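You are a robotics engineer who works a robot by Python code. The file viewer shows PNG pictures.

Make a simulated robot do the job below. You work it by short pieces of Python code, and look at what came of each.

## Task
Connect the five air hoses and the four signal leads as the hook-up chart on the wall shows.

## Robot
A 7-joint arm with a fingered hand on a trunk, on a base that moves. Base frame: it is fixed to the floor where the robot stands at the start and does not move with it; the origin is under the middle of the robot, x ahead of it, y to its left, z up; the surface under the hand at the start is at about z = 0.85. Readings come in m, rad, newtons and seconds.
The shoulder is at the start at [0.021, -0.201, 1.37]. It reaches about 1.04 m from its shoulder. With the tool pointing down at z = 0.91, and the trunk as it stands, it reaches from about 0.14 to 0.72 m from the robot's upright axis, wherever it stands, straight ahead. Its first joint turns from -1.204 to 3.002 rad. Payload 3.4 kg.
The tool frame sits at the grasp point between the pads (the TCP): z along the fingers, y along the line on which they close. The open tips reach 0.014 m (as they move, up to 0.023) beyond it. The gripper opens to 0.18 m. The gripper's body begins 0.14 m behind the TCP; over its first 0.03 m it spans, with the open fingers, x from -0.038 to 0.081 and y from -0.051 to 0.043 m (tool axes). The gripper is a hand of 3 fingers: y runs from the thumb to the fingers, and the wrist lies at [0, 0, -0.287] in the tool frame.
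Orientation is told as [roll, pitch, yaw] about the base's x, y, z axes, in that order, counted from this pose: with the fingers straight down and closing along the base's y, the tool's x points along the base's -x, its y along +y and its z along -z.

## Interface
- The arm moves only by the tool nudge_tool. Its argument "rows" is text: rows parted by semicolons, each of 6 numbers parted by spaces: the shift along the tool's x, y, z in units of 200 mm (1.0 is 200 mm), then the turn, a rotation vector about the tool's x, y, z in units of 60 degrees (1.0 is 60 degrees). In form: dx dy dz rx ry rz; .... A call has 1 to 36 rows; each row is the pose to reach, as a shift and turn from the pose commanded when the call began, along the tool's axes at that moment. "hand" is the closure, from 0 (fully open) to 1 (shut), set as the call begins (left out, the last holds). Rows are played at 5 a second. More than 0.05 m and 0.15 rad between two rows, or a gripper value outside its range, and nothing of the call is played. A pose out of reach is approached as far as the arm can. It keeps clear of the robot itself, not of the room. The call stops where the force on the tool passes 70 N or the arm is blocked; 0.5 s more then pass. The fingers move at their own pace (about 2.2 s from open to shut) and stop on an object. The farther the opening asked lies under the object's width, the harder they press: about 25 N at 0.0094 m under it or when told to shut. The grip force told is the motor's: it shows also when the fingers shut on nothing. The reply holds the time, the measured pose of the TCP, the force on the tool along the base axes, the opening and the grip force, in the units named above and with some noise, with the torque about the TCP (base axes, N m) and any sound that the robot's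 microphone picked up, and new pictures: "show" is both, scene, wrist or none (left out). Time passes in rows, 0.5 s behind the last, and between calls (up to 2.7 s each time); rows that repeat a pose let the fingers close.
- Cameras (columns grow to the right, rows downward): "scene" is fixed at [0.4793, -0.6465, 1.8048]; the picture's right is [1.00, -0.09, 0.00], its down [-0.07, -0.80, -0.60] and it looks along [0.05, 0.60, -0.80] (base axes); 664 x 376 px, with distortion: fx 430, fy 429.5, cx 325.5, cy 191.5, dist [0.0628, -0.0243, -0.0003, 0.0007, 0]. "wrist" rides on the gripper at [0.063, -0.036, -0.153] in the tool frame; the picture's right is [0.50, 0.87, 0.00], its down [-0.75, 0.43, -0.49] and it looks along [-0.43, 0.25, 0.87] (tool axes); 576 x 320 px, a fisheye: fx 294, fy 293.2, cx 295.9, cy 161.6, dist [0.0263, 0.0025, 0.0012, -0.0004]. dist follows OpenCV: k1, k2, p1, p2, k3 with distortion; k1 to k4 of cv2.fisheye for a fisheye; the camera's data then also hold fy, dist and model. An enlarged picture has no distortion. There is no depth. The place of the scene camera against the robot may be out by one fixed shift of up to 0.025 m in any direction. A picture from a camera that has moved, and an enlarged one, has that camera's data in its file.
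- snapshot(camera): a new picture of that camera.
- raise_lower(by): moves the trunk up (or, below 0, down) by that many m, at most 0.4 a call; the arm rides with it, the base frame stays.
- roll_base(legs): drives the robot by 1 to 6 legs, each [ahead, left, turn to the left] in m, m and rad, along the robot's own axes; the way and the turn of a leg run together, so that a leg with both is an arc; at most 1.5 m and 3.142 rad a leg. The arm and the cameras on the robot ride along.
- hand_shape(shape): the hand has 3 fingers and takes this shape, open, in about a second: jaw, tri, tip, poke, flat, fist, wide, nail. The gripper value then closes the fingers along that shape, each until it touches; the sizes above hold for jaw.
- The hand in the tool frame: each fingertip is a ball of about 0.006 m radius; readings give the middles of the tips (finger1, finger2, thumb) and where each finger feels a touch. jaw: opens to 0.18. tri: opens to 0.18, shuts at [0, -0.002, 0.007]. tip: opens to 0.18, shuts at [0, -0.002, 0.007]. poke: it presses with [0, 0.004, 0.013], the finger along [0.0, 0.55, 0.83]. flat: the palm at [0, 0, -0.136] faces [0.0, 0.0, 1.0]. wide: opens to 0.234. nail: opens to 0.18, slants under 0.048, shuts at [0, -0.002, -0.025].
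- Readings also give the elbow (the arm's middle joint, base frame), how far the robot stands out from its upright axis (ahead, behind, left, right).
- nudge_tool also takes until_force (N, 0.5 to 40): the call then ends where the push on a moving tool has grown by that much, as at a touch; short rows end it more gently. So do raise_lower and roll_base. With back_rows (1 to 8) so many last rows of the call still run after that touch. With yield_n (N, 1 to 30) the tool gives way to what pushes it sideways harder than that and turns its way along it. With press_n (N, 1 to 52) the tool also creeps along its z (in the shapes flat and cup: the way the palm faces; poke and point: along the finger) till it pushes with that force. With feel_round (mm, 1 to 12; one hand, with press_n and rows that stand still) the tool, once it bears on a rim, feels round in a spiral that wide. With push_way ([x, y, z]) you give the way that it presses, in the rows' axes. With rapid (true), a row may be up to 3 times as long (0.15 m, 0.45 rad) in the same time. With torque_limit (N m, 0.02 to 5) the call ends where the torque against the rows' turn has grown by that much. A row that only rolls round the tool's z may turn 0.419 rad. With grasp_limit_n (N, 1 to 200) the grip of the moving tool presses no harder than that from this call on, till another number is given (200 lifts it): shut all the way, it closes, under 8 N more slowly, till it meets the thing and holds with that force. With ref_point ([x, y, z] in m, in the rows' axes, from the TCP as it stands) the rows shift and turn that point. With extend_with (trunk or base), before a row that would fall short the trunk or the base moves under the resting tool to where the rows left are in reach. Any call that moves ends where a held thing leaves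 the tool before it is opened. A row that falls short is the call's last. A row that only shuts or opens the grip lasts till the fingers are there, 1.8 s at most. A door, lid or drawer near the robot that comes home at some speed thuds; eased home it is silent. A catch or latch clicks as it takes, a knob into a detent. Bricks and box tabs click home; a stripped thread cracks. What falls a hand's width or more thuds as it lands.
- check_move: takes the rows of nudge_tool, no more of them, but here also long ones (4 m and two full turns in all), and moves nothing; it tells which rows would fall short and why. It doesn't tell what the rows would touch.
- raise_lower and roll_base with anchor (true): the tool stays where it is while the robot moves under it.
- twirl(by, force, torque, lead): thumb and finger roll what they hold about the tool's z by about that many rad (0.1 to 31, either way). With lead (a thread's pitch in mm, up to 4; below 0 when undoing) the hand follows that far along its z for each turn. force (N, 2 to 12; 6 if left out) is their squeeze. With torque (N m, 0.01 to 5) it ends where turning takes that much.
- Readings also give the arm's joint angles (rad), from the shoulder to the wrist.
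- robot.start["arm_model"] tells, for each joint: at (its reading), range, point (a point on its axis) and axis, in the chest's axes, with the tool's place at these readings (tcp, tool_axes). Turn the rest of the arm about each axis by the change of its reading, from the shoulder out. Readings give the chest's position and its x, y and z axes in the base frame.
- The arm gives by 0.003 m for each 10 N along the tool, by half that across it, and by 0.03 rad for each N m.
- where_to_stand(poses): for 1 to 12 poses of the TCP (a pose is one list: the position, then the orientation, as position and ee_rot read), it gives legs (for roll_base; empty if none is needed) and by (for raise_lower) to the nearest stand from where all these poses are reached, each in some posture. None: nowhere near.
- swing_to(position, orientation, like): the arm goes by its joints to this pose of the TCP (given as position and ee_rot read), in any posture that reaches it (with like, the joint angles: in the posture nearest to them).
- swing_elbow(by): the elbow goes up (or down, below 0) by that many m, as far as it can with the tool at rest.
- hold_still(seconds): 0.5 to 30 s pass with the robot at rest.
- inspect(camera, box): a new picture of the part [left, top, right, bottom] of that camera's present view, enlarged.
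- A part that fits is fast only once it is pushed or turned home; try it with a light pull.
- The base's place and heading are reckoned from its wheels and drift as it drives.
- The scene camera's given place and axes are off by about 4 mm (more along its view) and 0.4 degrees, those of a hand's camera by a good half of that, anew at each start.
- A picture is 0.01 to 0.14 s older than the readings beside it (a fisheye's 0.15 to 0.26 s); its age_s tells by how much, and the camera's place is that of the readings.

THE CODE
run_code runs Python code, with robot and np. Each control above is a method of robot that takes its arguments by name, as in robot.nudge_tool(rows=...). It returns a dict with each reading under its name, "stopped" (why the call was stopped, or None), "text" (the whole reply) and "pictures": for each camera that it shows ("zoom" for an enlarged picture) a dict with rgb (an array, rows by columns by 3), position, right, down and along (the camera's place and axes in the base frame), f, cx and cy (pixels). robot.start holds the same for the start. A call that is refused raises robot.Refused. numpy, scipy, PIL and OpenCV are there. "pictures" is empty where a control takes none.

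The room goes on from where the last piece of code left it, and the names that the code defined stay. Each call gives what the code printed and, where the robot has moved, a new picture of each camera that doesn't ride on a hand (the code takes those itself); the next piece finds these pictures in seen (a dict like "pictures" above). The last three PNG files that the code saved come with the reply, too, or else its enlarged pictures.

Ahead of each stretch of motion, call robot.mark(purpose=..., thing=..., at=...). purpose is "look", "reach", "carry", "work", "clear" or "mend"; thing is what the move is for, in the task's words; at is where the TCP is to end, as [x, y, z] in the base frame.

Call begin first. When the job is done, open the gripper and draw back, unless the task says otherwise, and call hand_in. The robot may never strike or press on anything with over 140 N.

Request:
begin()

```text
The code runs in /workdir/runs/start0.
time: 0.0
position: [0.3531, -0.5268, 1.1709]
ee_rot: [-0.001, 0.001, 0.003]
force: [-0.1, 0.4, -0.1]
torque: [0.02, -0.01, 0.01]
width: 0.18
gripper_force: 0.1
shape: jaw
fingertips: [[0.0829, 0.0478, 0.0077], [-0.0828, 0.0483, 0.0073], [-0.0003, -0.0969, 0.0068]]
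joint angles: [1.126, 1.738, -0.904, 2.159, 1.751, -1.719, -1.114]
elbow: [-0.0065, -0.5856, 1.4038]
trunk travel left (down, up): [-0.476, 0.066]
robot x, y, heading: [0.0003, -0.0013, -0.002]
stands out: [0.445, 0.257, 0.239, 0.666]
chest position: [0.0015, -0.0085, 1.3695]
chest axes: [[1.0, 0.0, -0.0034], [0.0, 1.0, 0.0063], [0.0034, -0.0063, 1.0]]
at 0 s; pictures: scene
```

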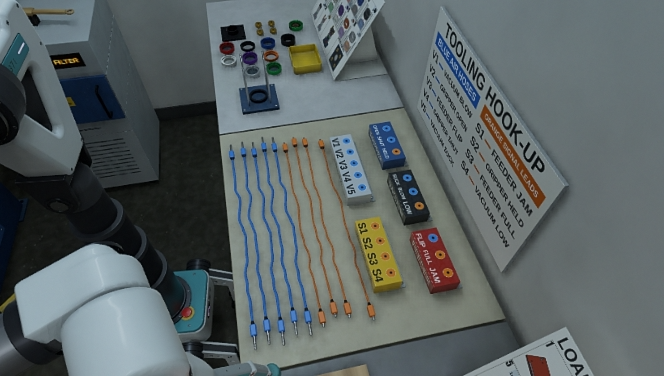

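```python
import numpy as np, cv2
from PIL import Image
print(robot.start.keys())
print(robot.start['text'])
print(robot.start['arm_model'])
for k,v in robot.start['pictures'].items():
    print(k,{a:b for a,b in v.items() if a!='rgb'})
def save(p,name,s=1):
    im=Image.fromarray(p['rgb'])
    if s!=1: im=im.resize((int(im.width*s),int(im.height*s)),Image.LANCZOS)
    im.save(name)
r=robot.inspect(camera='scene',box=[410,0,580,280])
print(r['text']); 
p=r['pictures']['zoom']; print(p['rgb'].shape,{a:b for a,b in p.items() if a!='rgb'})
save(p,'chart.png')
r=robot.inspect(camera='scene',box=[320,110,470,300])
p=r['pictures']['zoom']; save(p,'blocks.png')
r=robot.snapshot(camera='wrist')
p=r['pictures']['wrist']; save(p,'w.png',2);print({a:b for a,b in p.items() if a!='rgb'})
```

```text
dict_keys(['stopped', 'text', 'time', 'position', 'ee_rot', 'force', 'torque', 'width', 'gripper_force', 'shape', 'fingertips', 'joint angles', 'elbow', 'trunk travel left (down, up)', 'robot x, y, heading', 'stands out', 'chest position', 'chest axes', 'pictures', 'arm_model'])
time: 0.0
position: [0.3531, -0.5268, 1.1709]
ee_rot: [-0.001, 0.001, 0.003]
force: [-0.1, 0.4, -0.1]
torque: [0.02, -0.01, 0.01]
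width: 0.18
gripper_force: 0.1
shape: jaw
fingertips: [[0.0829, 0.0478, 0.0077], [-0.0828, 0.0483, 0.0073], [-0.0003, -0.0969, 0.0068]]
joint angles: [1.126, 1.738, -0.904, 2.159, 1.751, -1.719, -1.114]
elbow: [-0.0065, -0.5856, 1.4038]
trunk travel left (down, up): [-0.476, 0.066]
robot x, y, heading: [0.0003, -0.0013, -0.002]
stands out: [0.445, 0.257, 0.239, 0.666]
chest position: [0.0015, -0.0085, 1.3695]
chest axes: [[1.0, 0.0, -0.0034], [0.0, 1.0, 0.0063], [0.0034, -0.0063, 1.0]]
{'at': [1.12609, 1.73852, -0.90478, 2.15932, 1.75091, -1.7188, -1.11404], 'range': [[-1.15192, 2.96706], [-0.40143, 2.56563], [-2.56563, 2.56563], [0.03491, 2.51327], [-2.86234, 2.86234], [-2.00713, 2.00713], [-3.00197, 3.00197]], 'point': [[0.0185, -0.1175, 0.0013], [0.0185, -0.1924, 0.0018], [0.0011, -0.3062, 0.0108], [-0.0085, -0.5758, 0.039], [0.1054, -0.5545, 0.0616], [0.3489, -0.508, 0.0975], [0.3491, -0.5087, 0.0425]], 'axis': [[0.0, -1.0, 0.0063], [-0.4292, -0.0056, -0.9032], [-0.1508, -0.9855, 0.0778], [-0.2127, 0.1092, 0.971], [0.8867, 0.4391, 0.1449], [0.442, -0.8969, 0.0132], [0.0036, -0.013, -0.9999]], 'slides': [False, False, False, False, False, False, False], 'tcp': [0.35, -0.5117, -0.1897], 'tool_axes': [[-1.0, -0.0011, -0.0035], [-0.001, 0.9999, -0.013], [0.0036, -0.013, -0.9999]]}
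scene {'position': array([ 0.4793, -0.6465,  1.8048]), 'right': array([ 0.9959, -0.09  ,  0.    ]), 'down': array([-0.0721, -0.7979, -0.5984]), 'along': array([ 0.0539,  0.596 , -0.8012]), 'f': 430.0, 'cx': 325.5, 'cy': 191.5, 'fy': 429.5, 'dist': array([ 0.0628, -0.0243, -0.0003,  0.0007,  0.    ]), 'model': 'radial', 'age_s': 0.085}
wrist {'position': array([ 0.2894, -0.5635,  1.3243]), 'right': array([-5.005e-01,  8.657e-01, -1.000e-04]), 'down': array([0.754 , 0.436 , 0.4912]), 'along': array([ 0.4252,  0.2459, -0.8711]), 'f': 294.0, 'cx': 295.9, 'cy': 161.6, 'fy': 293.2, 'dist': array([ 0.0263,  0.0025,  0.0012, -0.0004]), 'model': 'fisheye', 'age_s': 0.173}
1.36 times; it has an f, cx and cy of its own
(377, 664, 3) {'position': array([ 0.4793, -0.6465,  1.8048]), 'right': array([ 0.9959, -0.09  ,  0.    ]), 'down': array([-0.0721, -0.7979, -0.5984]), 'along': array([ 0.0539,  0.596 , -0.8012]), 'f': 584.3, 'cx': 207.6, 'cy': 256.8, 'age_s': 0.085}
{'position': array([ 0.2894, -0.5635,  1.3243]), 'right': array([-5.005e-01,  8.657e-01, -1.000e-04]), 'down': array([0.754 , 0.436 , 0.4912]), 'along': array([ 0.4252,  0.2459, -0.8711]), 'f': 294.0, 'cx': 295.9, 'cy': 161.6, 'fy': 293.2, 'dist': array([ 0.0263,  0.0025,  0.0012, -0.0004]), 'model': 'fisheye', 'age_s': 0.173}
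at 0 s; pictures: chart.png, blocks.png, w.png
```

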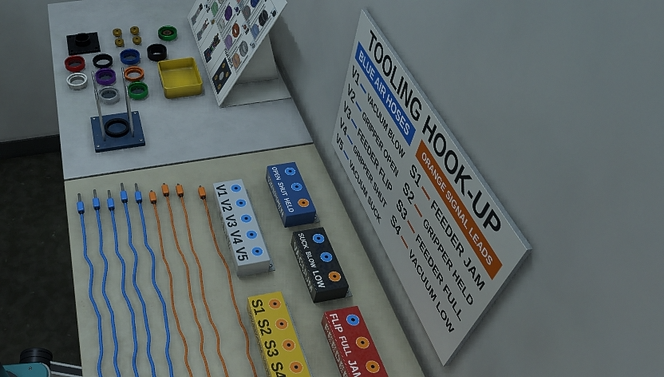

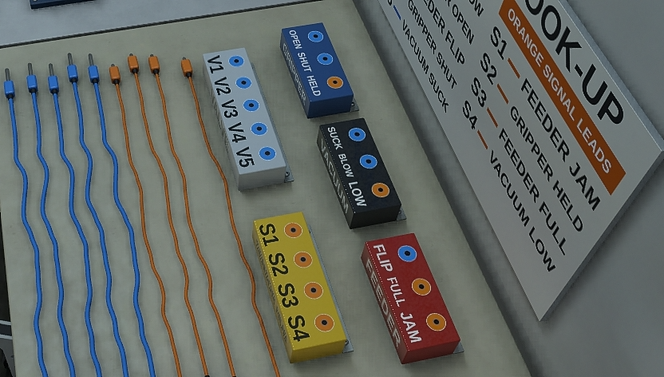

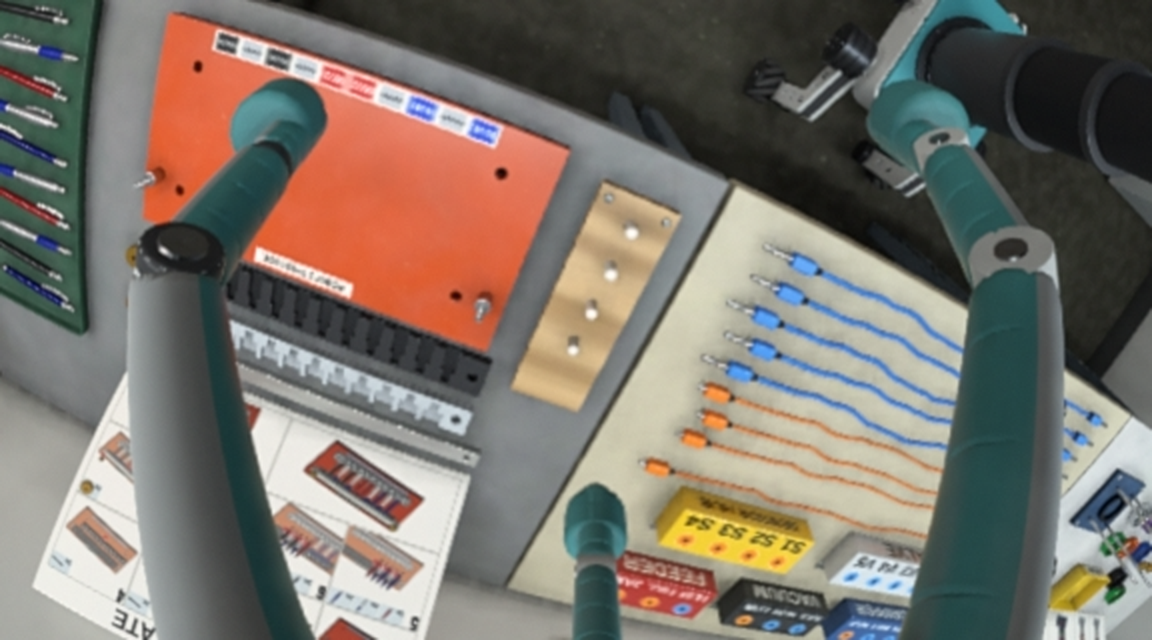

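```python
Z={}
def zoom(name,box,cam='scene',s=2):
    r=robot.inspect(camera=cam,box=box)
    p=r['pictures']['zoom']; Z[name]=p; save(p,name+'.png',s); print(name,r['text'],p['f'],p['cx'],p['cy'],p['rgb'].shape); return p
zoom('chart',[415,30,575,230]);
zoom('near',[240,290,350,352]);
zoom('far',[222,122,332,184]);
```

```text
chart 1.90 times; it has an f, cx and cy of its own 816.9 25.8 303.6 (377, 664, 3)
near 6.07 times; it has an f, cx and cy of its own 2608.2 516.0 -592.5 (377, 664, 3)
far 6.05 times; it has an f, cx and cy of its own 2602.4 624.3 421.0 (377, 664, 3)
at 0 s; pictures: chart.png, near.png, far.png
```

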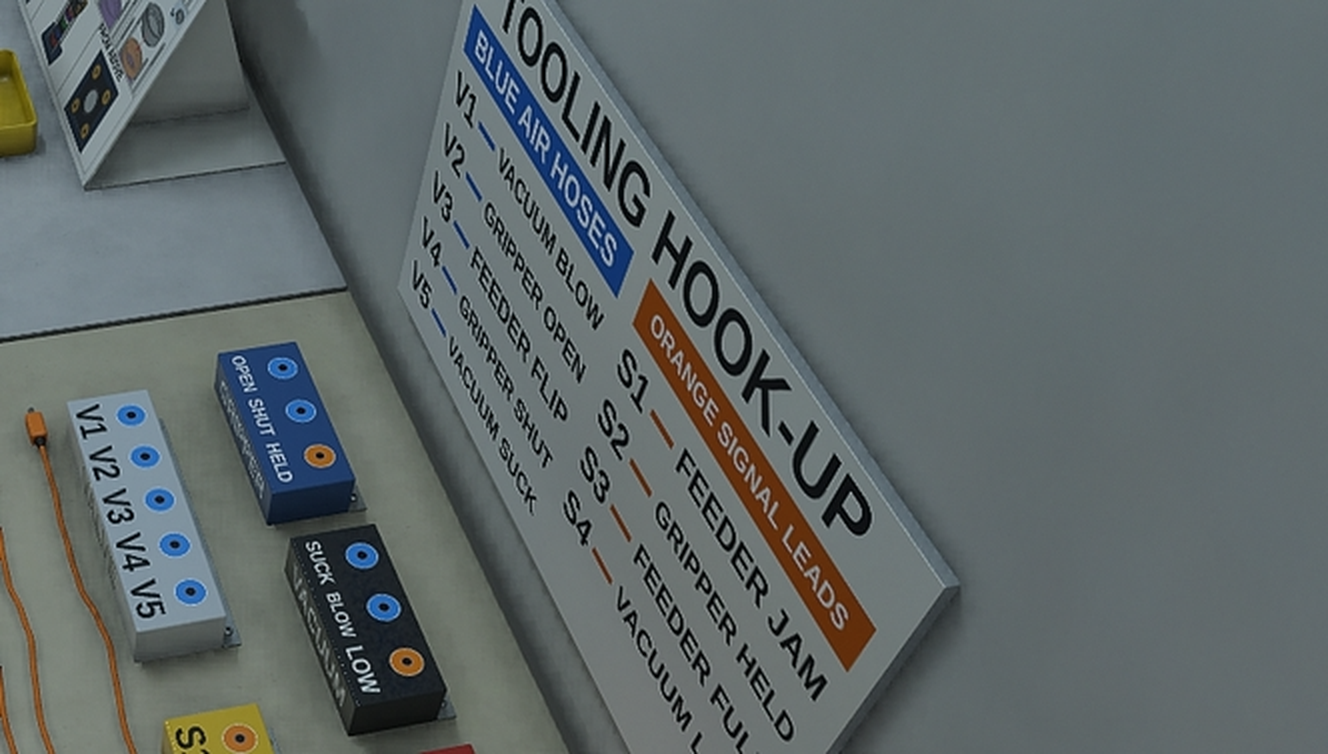

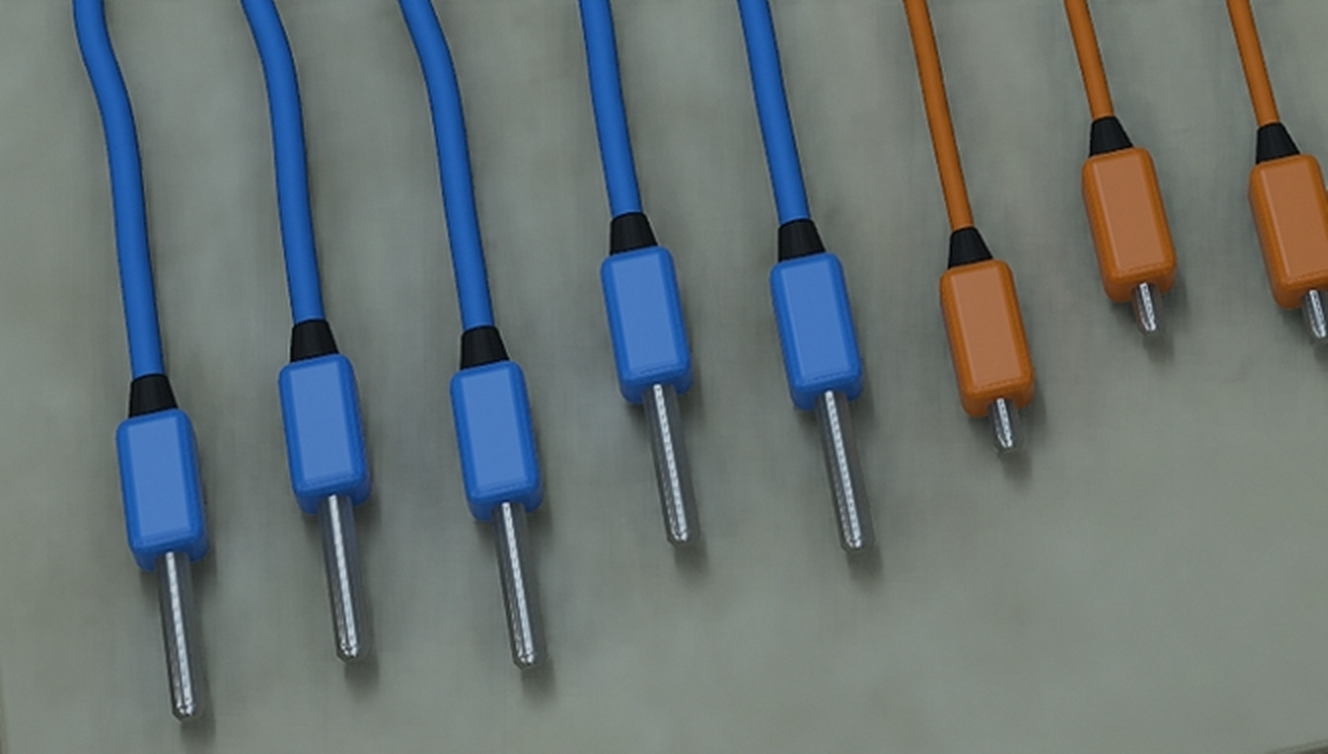

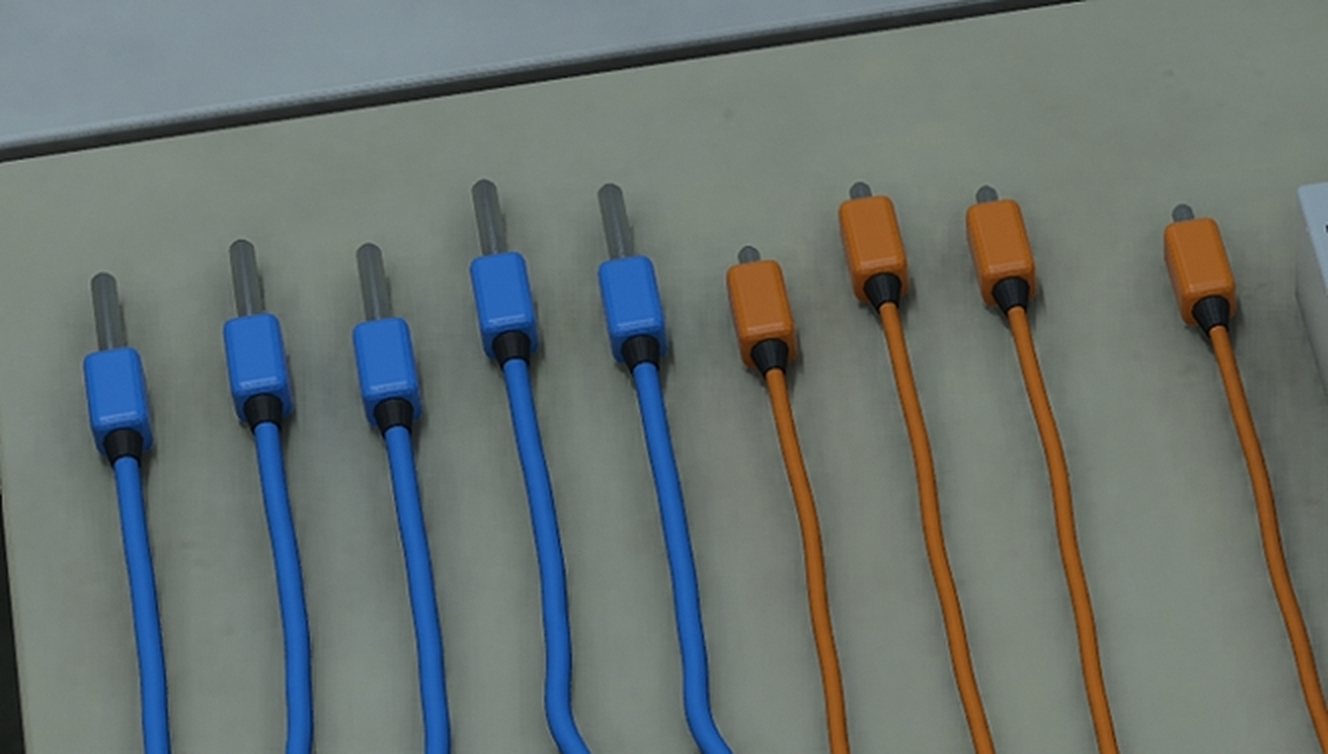

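```python
zoom('b1',[315,118,425,180]);
zoom('b2',[330,165,440,227]);
zoom('b3',[350,215,470,295]);
```

```text
b1 6.06 times; it has an f, cx and cy of its own 2604.4 63.4 445.5 (377, 664, 3)
b2 6.07 times; it has an f, cx and cy of its own 2609.2 -27.4 161.0 (377, 664, 3)
b3 4.71 times; it has an f, cx and cy of its own 2026.7 -63.5 -110.1 (377, 664, 3)
at 0 s; pictures: b1.png, b2.png, b3.png
```

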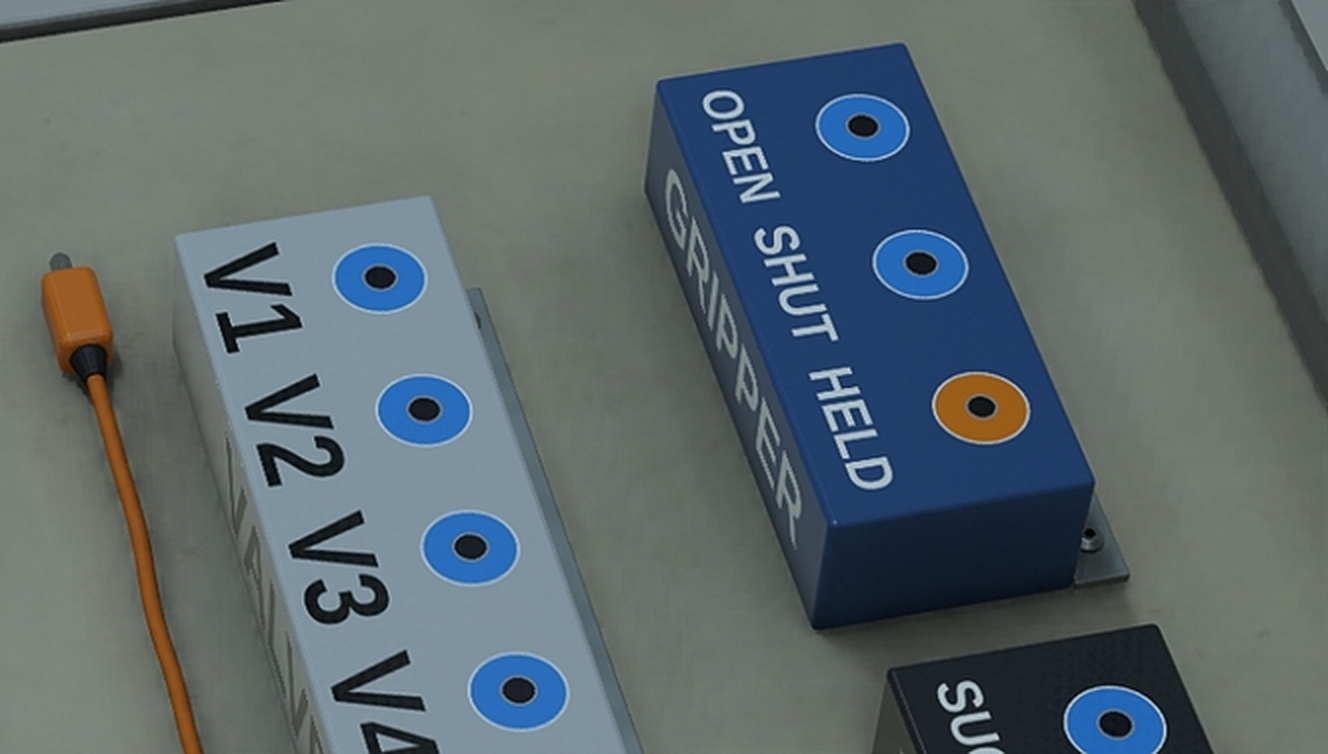

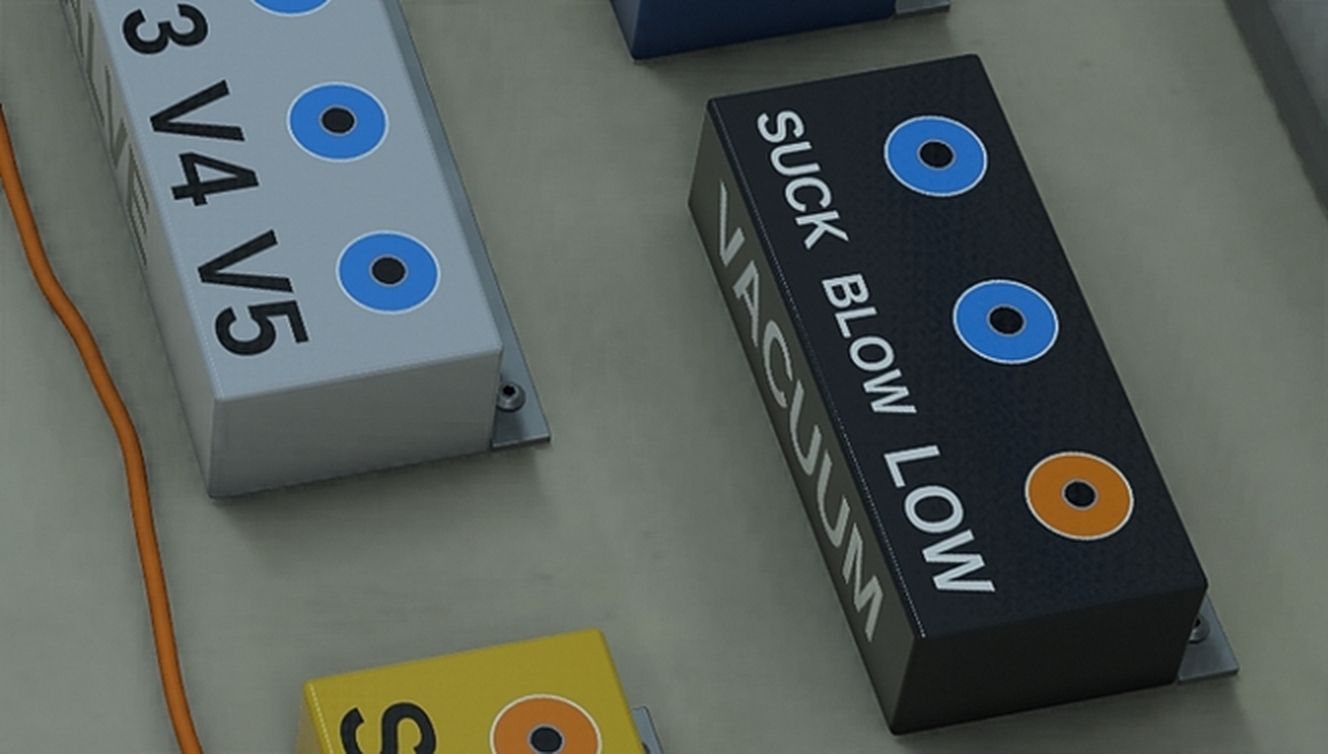

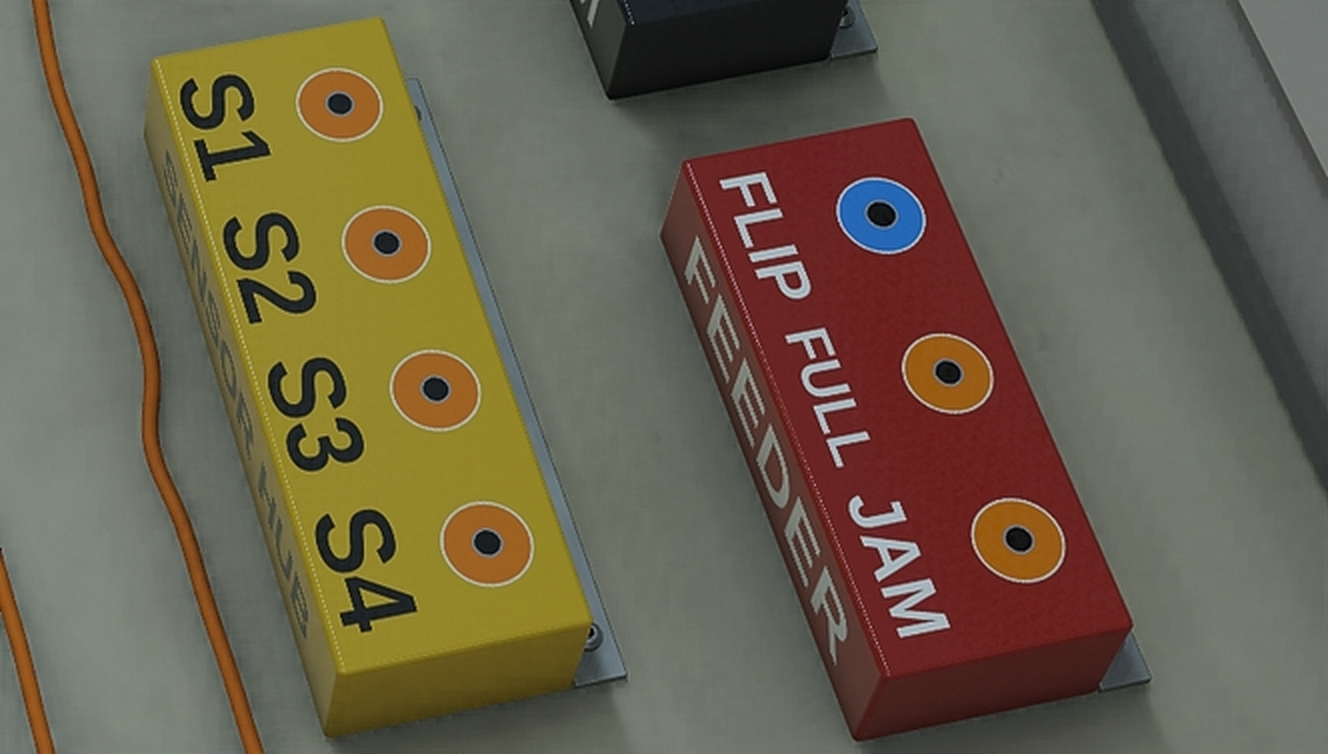

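```python
def ray(p,u,v):
    d=p['right']*(u-p['cx'])/p['f']+p['down']*(v-p['cy'])/p.get('fy',p['f'])+p['along']
    return d/np.linalg.norm(d)
def onz(p,u,v,z):
    d=ray(p,u,v); return p['position']+d*(z-p['position'][2])/d[2]
np.set_printoptions(precision=4,suppress=True,linewidth=160)
def h(p,u,v,z): return onz(p,(u+.5)/2-.5,(v+.5)/2-.5,z)
for n,(u,v) in dict(V1=(379,277),V2=(424,409),V3=(470,547),V4=(518,690),OPEN=(862,126),SHUT=(920,263),HELD=(981,407)).items():
    print(n,h(Z['b1'],u,v,0.885))
for n,(u,v) in dict(V5=(388,271),SUCK=(936,154),BLOW=(1005,320),LOW=(1079,494)).items():
    print(n,h(Z['b2'],u,v,0.885))
for n,(u,v) in dict(S1=(339,103),S2=(386,242),S3=(435,389),S4=(487,542),FLIP=(881,214),FULL=(947,371),JAM=(1018,539)).items():
    print(n,h(Z['b3'],u,v,0.885))
print('corner',h(Z['b2'],212,497,0.85),[ (z,h(Z['b2'],218,402,z)) for z in (0.88,0.885,0.89)])
print('plug near',[h(Z['near'],u,v,0.862) for u,v in [(118,420),(188,410),(133,555),(203,545)]], h(Z['near'],186,718,0.856))
print('plug far',[h(Z['far'],u,v,0.862) for u,v in [(84,354),(139,348),(96,430),(150,425)]], h(Z['far'],103,274,0.856))
zoom('w1',[340,110,460,200],'wrist');
zoom('w2',[300,230,470,320],'wrist');
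```

```text
V1 [0.6185 0.2169 0.885 ]
V2 [0.624  0.1734 0.885 ]
V3 [0.6293 0.1299 0.885 ]
V4 [0.6346 0.0866 0.885 ]
OPEN [0.7436 0.2569 0.885 ]
SHUT [0.7495 0.2097 0.885 ]
HELD [0.7554 0.1622 0.885 ]
V5 [0.6401 0.0431 0.885 ]
SUCK [0.7678 0.0648 0.885 ]
BLOW [0.7734 0.0174 0.885 ]
LOW [ 0.7794 -0.03    0.885 ]
S1 [ 0.6554 -0.0807  0.885 ]
S2 [ 0.6609 -0.1241  0.885 ]
S3 [ 0.6662 -0.1678  0.885 ]
S4 [ 0.6717 -0.2111  0.885 ]
FLIP [ 0.7915 -0.1274  0.885 ]
FULL [ 0.7973 -0.1745  0.885 ]
JAM [ 0.8032 -0.2222  0.885 ]
corner [0.5983 0.0101 0.85  ] [(0.88, array([0.5989, 0.0145, 0.88  ])), (0.885, array([0.5982, 0.0109, 0.885 ])), (0.89, array([0.5976, 0.0073, 0.89  ]))]
plug near [array([ 0.3426, -0.2959,  0.862 ]), array([ 0.3554, -0.2952,  0.862 ]), array([ 0.3456, -0.3211,  0.862 ]), array([ 0.3582, -0.3204,  0.862 ])] [ 0.3546 -0.349   0.856 ]
plug far [array([0.274, 0.228, 0.862]), array([0.2872, 0.2287, 0.862 ]), array([0.2779, 0.203 , 0.862 ]), array([0.2908, 0.2034, 0.862 ])] [0.2762 0.2599 0.856 ]
w1 4.14 times; it has an f, cx and cy of its own 1216.3 -183.9 319.1 (576, 576, 3)
w2 2.69 times; it has an f, cx and cy of its own 791.5 -11.5 -74.1 (576, 576, 3)
at 0 s; pictures: w1.png, w2.png
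```

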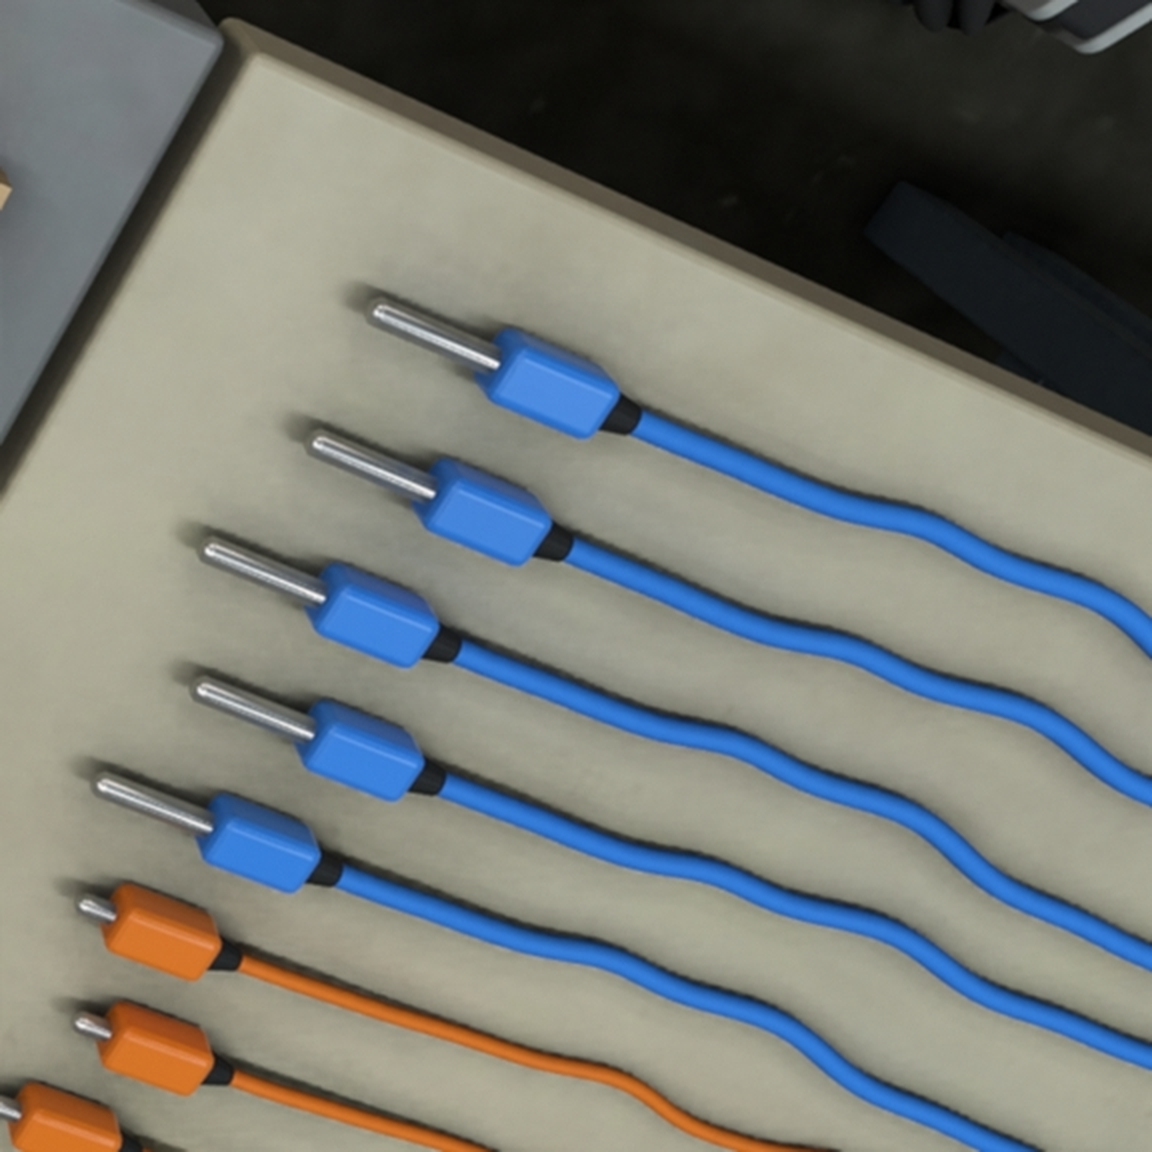

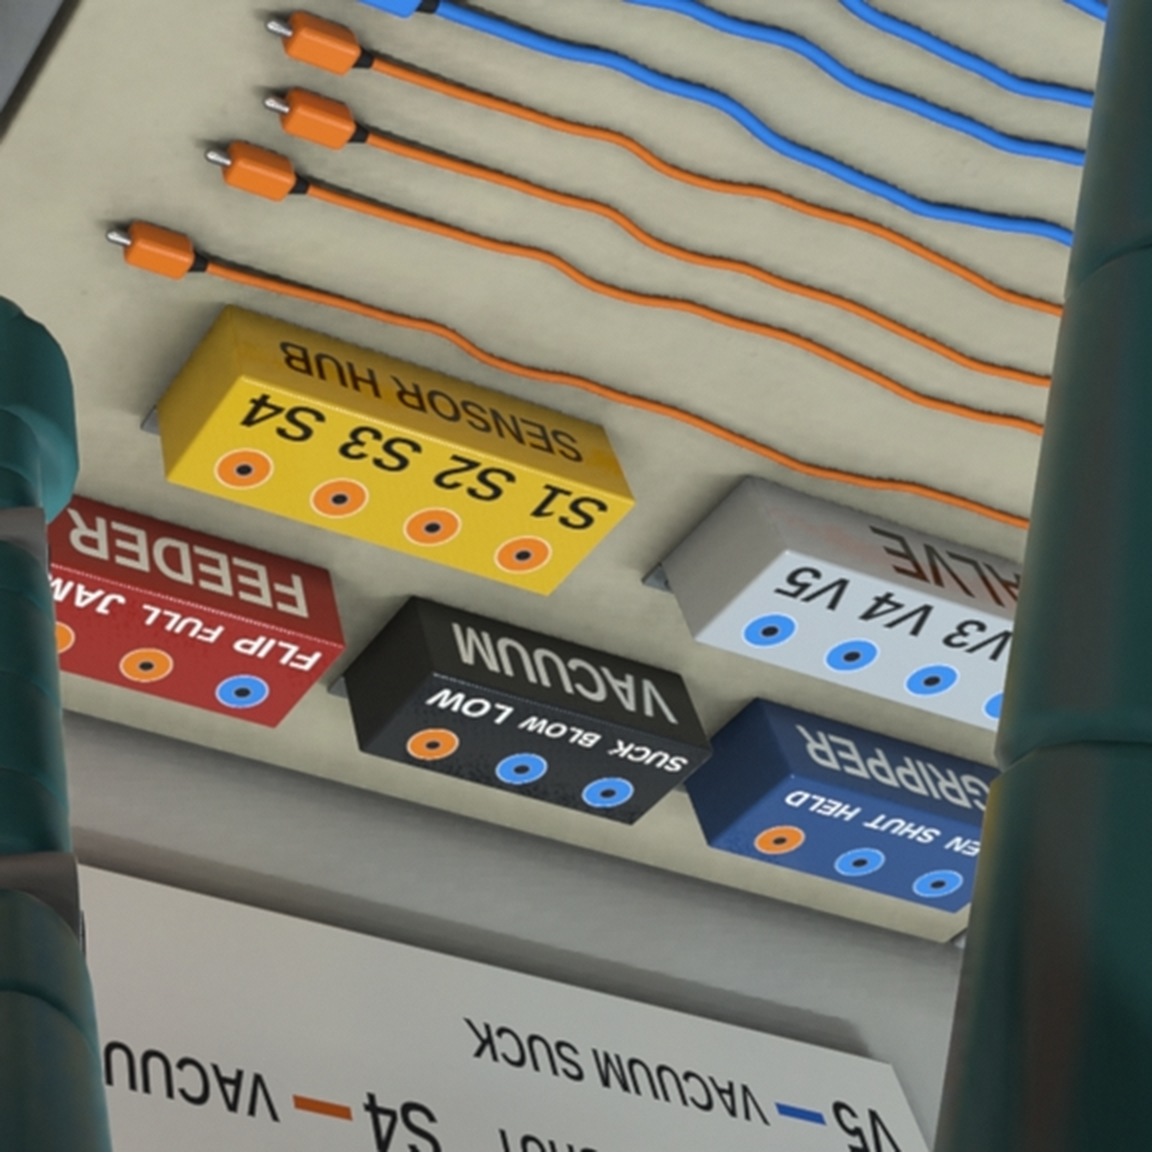

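```python
def darkc(p,u,v,rad):
    # centre of the dark hole near (u,v) (native px)
    g=p['rgb'].astype(float).max(2)
    for it in range(3):
        yy,xx=np.mgrid[0:g.shape[0],0:g.shape[1]]
        m=(xx-u)**2+(yy-v)**2<rad**2
        lo,hi=g[m].min(),np.percentile(g[m],80)
        w=np.clip((lo+0.6*(hi-lo))-g,0,0.4*(hi-lo))*m
        u,v=(w*xx).sum()/w.sum(),(w*yy).sum()/w.sum()
    return u,v
SC={}
for z,dd in dict(b1=dict(V1=(379,277),V2=(424,409),V3=(470,547),V4=(518,690),OPEN=(862,126),SHUT=(920,263),HELD=(981,407)),
  b2=dict(V5=(388,271),SUCK=(936,154),BLOW=(1005,320),LOW=(1079,494)),
  b3=dict(S1=(339,103),S2=(386,242),S3=(435,389),S4=(487,542),FLIP=(881,214),FULL=(947,371),JAM=(1018,539))).items():
    for n,(u,v) in dd.items():
        a,b=darkc(Z[z],u/2,v/2,13); SC[n]=ray(Z[z],a,b)
SCP=Z['b1']['position']
W0={}
for n,(u,v) in dict(S4=(244,469),S3=(339,499),S2=(432,527),S1=(523,555),V5=(769,631),V4=(851,656),V3=(931,680),FULL=(147,666),FLIP=(242,692),LOW=(432,745),BLOW=(521,769),SUCK=(608,792),HELD=(779,840),SHUT=(859,862),OPEN=(937,884)).items():
    a,b=darkc(Z['w2'],u/2,v/2,6); W0[n]=ray(Z['w2'],a,b)
W0P=Z['w2']['position']
def hit(o,d,z): return o+d*(z-o[2])/d[2]
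for n in W0: print(n,hit(SCP,SC[n],0.885),hit(W0P,W0[n],0.885),hit(W0P,W0[n],0.885)-hit(SCP,SC[n],0.885))
print(h(Z['w1'],370,311,0.856), h(Z['near'],186,718,0.856))
print(h(Z['w1'],95,783,0.856), h(Z['near'],858,549,0.856))
```

```text
S4 [ 0.6717 -0.2112  0.885 ] [ 0.6999 -0.2006  0.885 ] [0.0282 0.0106 0.    ]
S3 [ 0.6663 -0.1677  0.885 ] [ 0.6949 -0.1561  0.885 ] [0.0286 0.0116 0.    ]
S2 [ 0.6609 -0.1243  0.885 ] [ 0.6898 -0.1117  0.885 ] [0.0289 0.0126 0.    ]
S1 [ 0.6555 -0.0808  0.885 ] [ 0.6847 -0.0673  0.885 ] [0.0292 0.0136 0.    ]
V5 [0.6401 0.0433 0.885 ] [0.6702 0.06   0.885 ] [0.0301 0.0167 0.    ]
V4 [0.6347 0.0866 0.885 ] [0.6651 0.1044 0.885 ] [0.0304 0.0178 0.    ]
V3 [0.6293 0.13   0.885 ] [0.6601 0.1488 0.885 ] [0.0308 0.0188 0.    ]
FULL [ 0.7974 -0.1748  0.885 ] [ 0.8286 -0.1645  0.885 ] [ 0.0311  0.0104 -0.    ]
FLIP [ 0.7916 -0.1274  0.885 ] [ 0.823  -0.1161  0.885 ] [0.0314 0.0113 0.    ]
LOW [ 0.7795 -0.0299  0.885 ] [ 0.8117 -0.0161  0.885 ] [0.0322 0.0138 0.    ]
BLOW [0.7736 0.0174 0.885 ] [0.8062 0.0323 0.885 ] [0.0326 0.0149 0.    ]
SUCK [0.7677 0.0648 0.885 ] [0.8007 0.0808 0.885 ] [ 0.0329  0.016  -0.    ]
HELD [0.7555 0.1624 0.885 ] [0.7893 0.1809 0.885 ] [0.0337 0.0185 0.    ]
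SHUT [0.7496 0.2097 0.885 ] [0.7837 0.2293 0.885 ] [0.0341 0.0196 0.    ]
OPEN [0.7438 0.257  0.885 ] [0.7782 0.2778 0.885 ] [0.0344 0.0207 0.    ]
[ 0.3753 -0.3389  0.856 ] [ 0.3546 -0.349   0.856 ]
[ 0.4979 -0.3208  0.856 ] [ 0.4761 -0.3298  0.856 ]
at 0 s; pictures: none, as the robot has not moved
```

```python
zoom('f1',[90,20,200,150],'wrist',1.5);
zoom('f2',[250,220,350,320],'wrist',1.5);
zoom('f3',[170,310,290,376]);
```

```text
f1 3.35 times; it has an f, cx and cy of its own 984.9 901.0 616.3 (576, 576, 3)
f2 4.91 times; it has an f, cx and cy of its own 1442.1 264.9 -290.8 (576, 576, 3)
f3 5.60 times; it has an f, cx and cy of its own 2406.0 860.9 -651.5 (377, 664, 3)
at 0 s; pictures: f1.png, f2.png, f3.png
```

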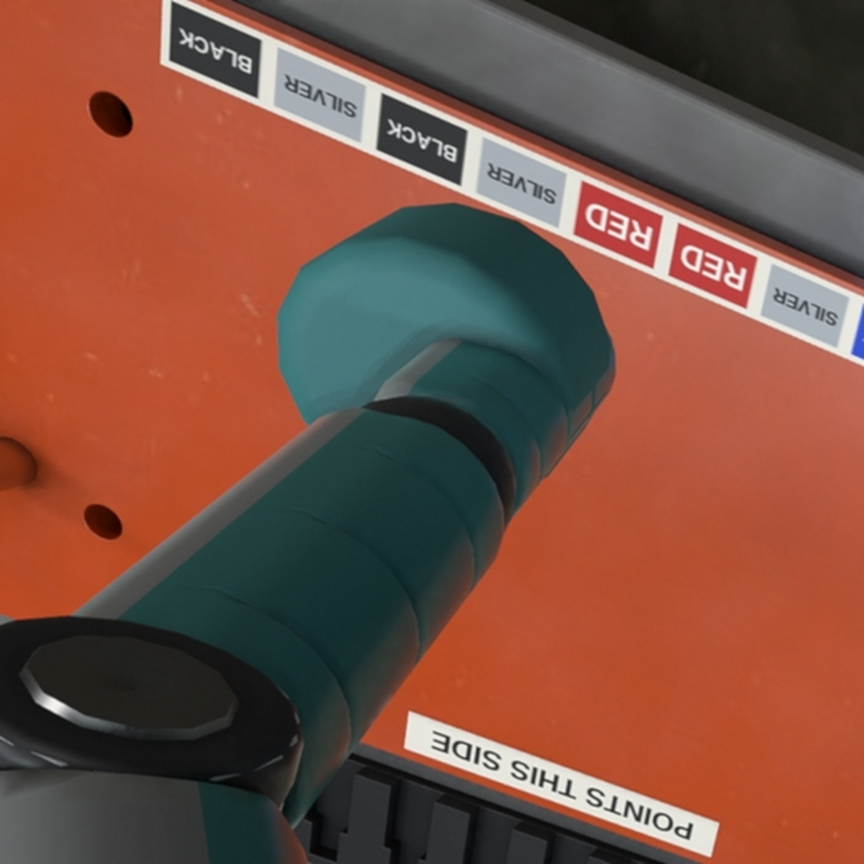

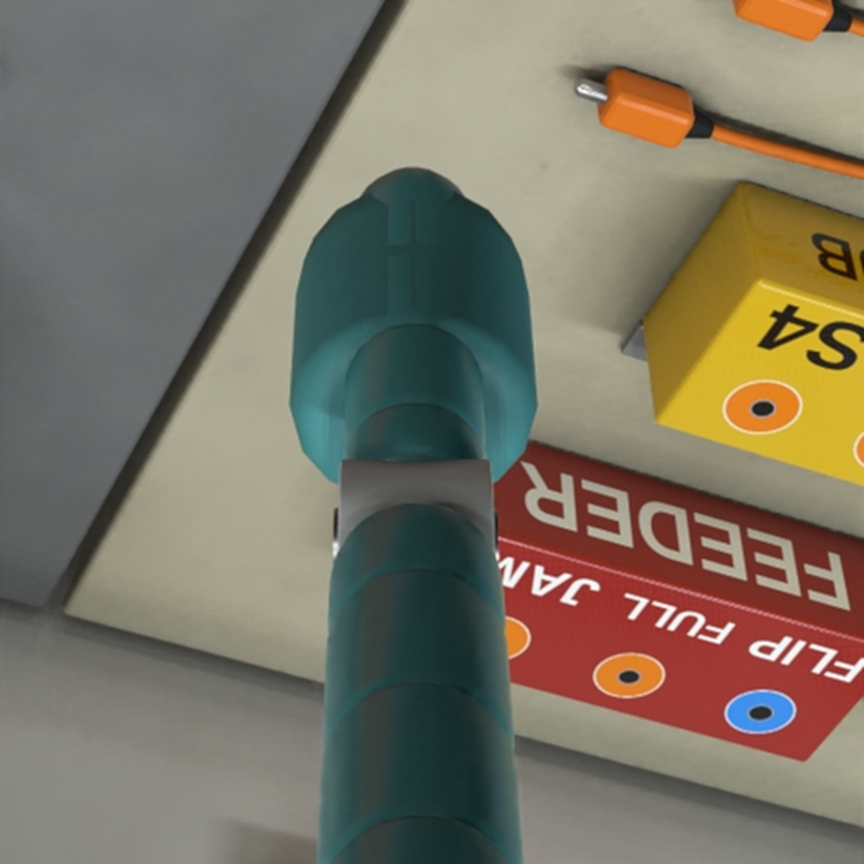

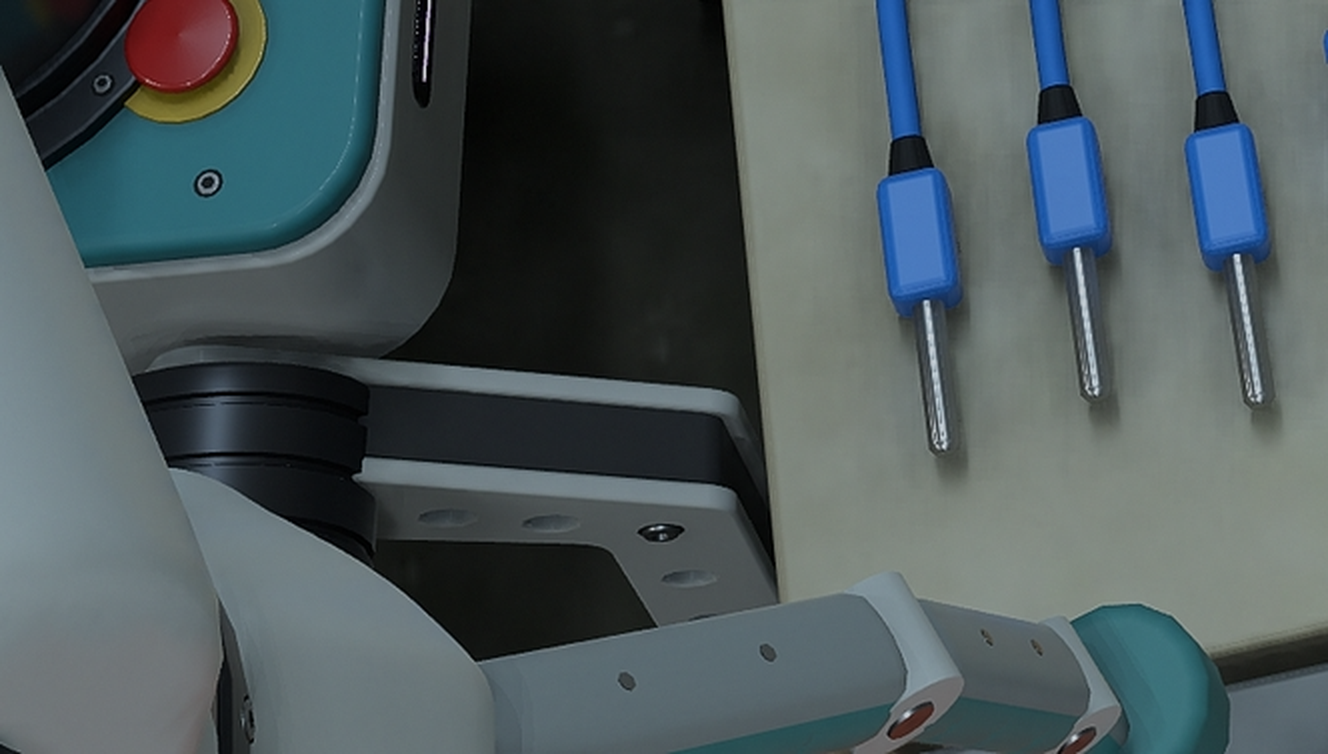

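```python
def gam(name,g=0.5):
    im=np.asarray(Image.open(name)).astype(float)/255; Image.fromarray((255*im**g).astype(np.uint8)).save(name)
zoom('base1',[60,80,300,376]); gam('base1.png')
zoom('base2',[290,0,576,230],'wrist'); gam('base2.png')
```

```text
base1 1.28 times; it has an f, cx and cy of its own 550.9 430.1 142.4 (377, 664, 3)
base2 1.24 times; it has an f, cx and cy of its own 363.9 7.9 390.8 (576, 576, 3)
at 0 s; pictures: base1.png, base2.png
```

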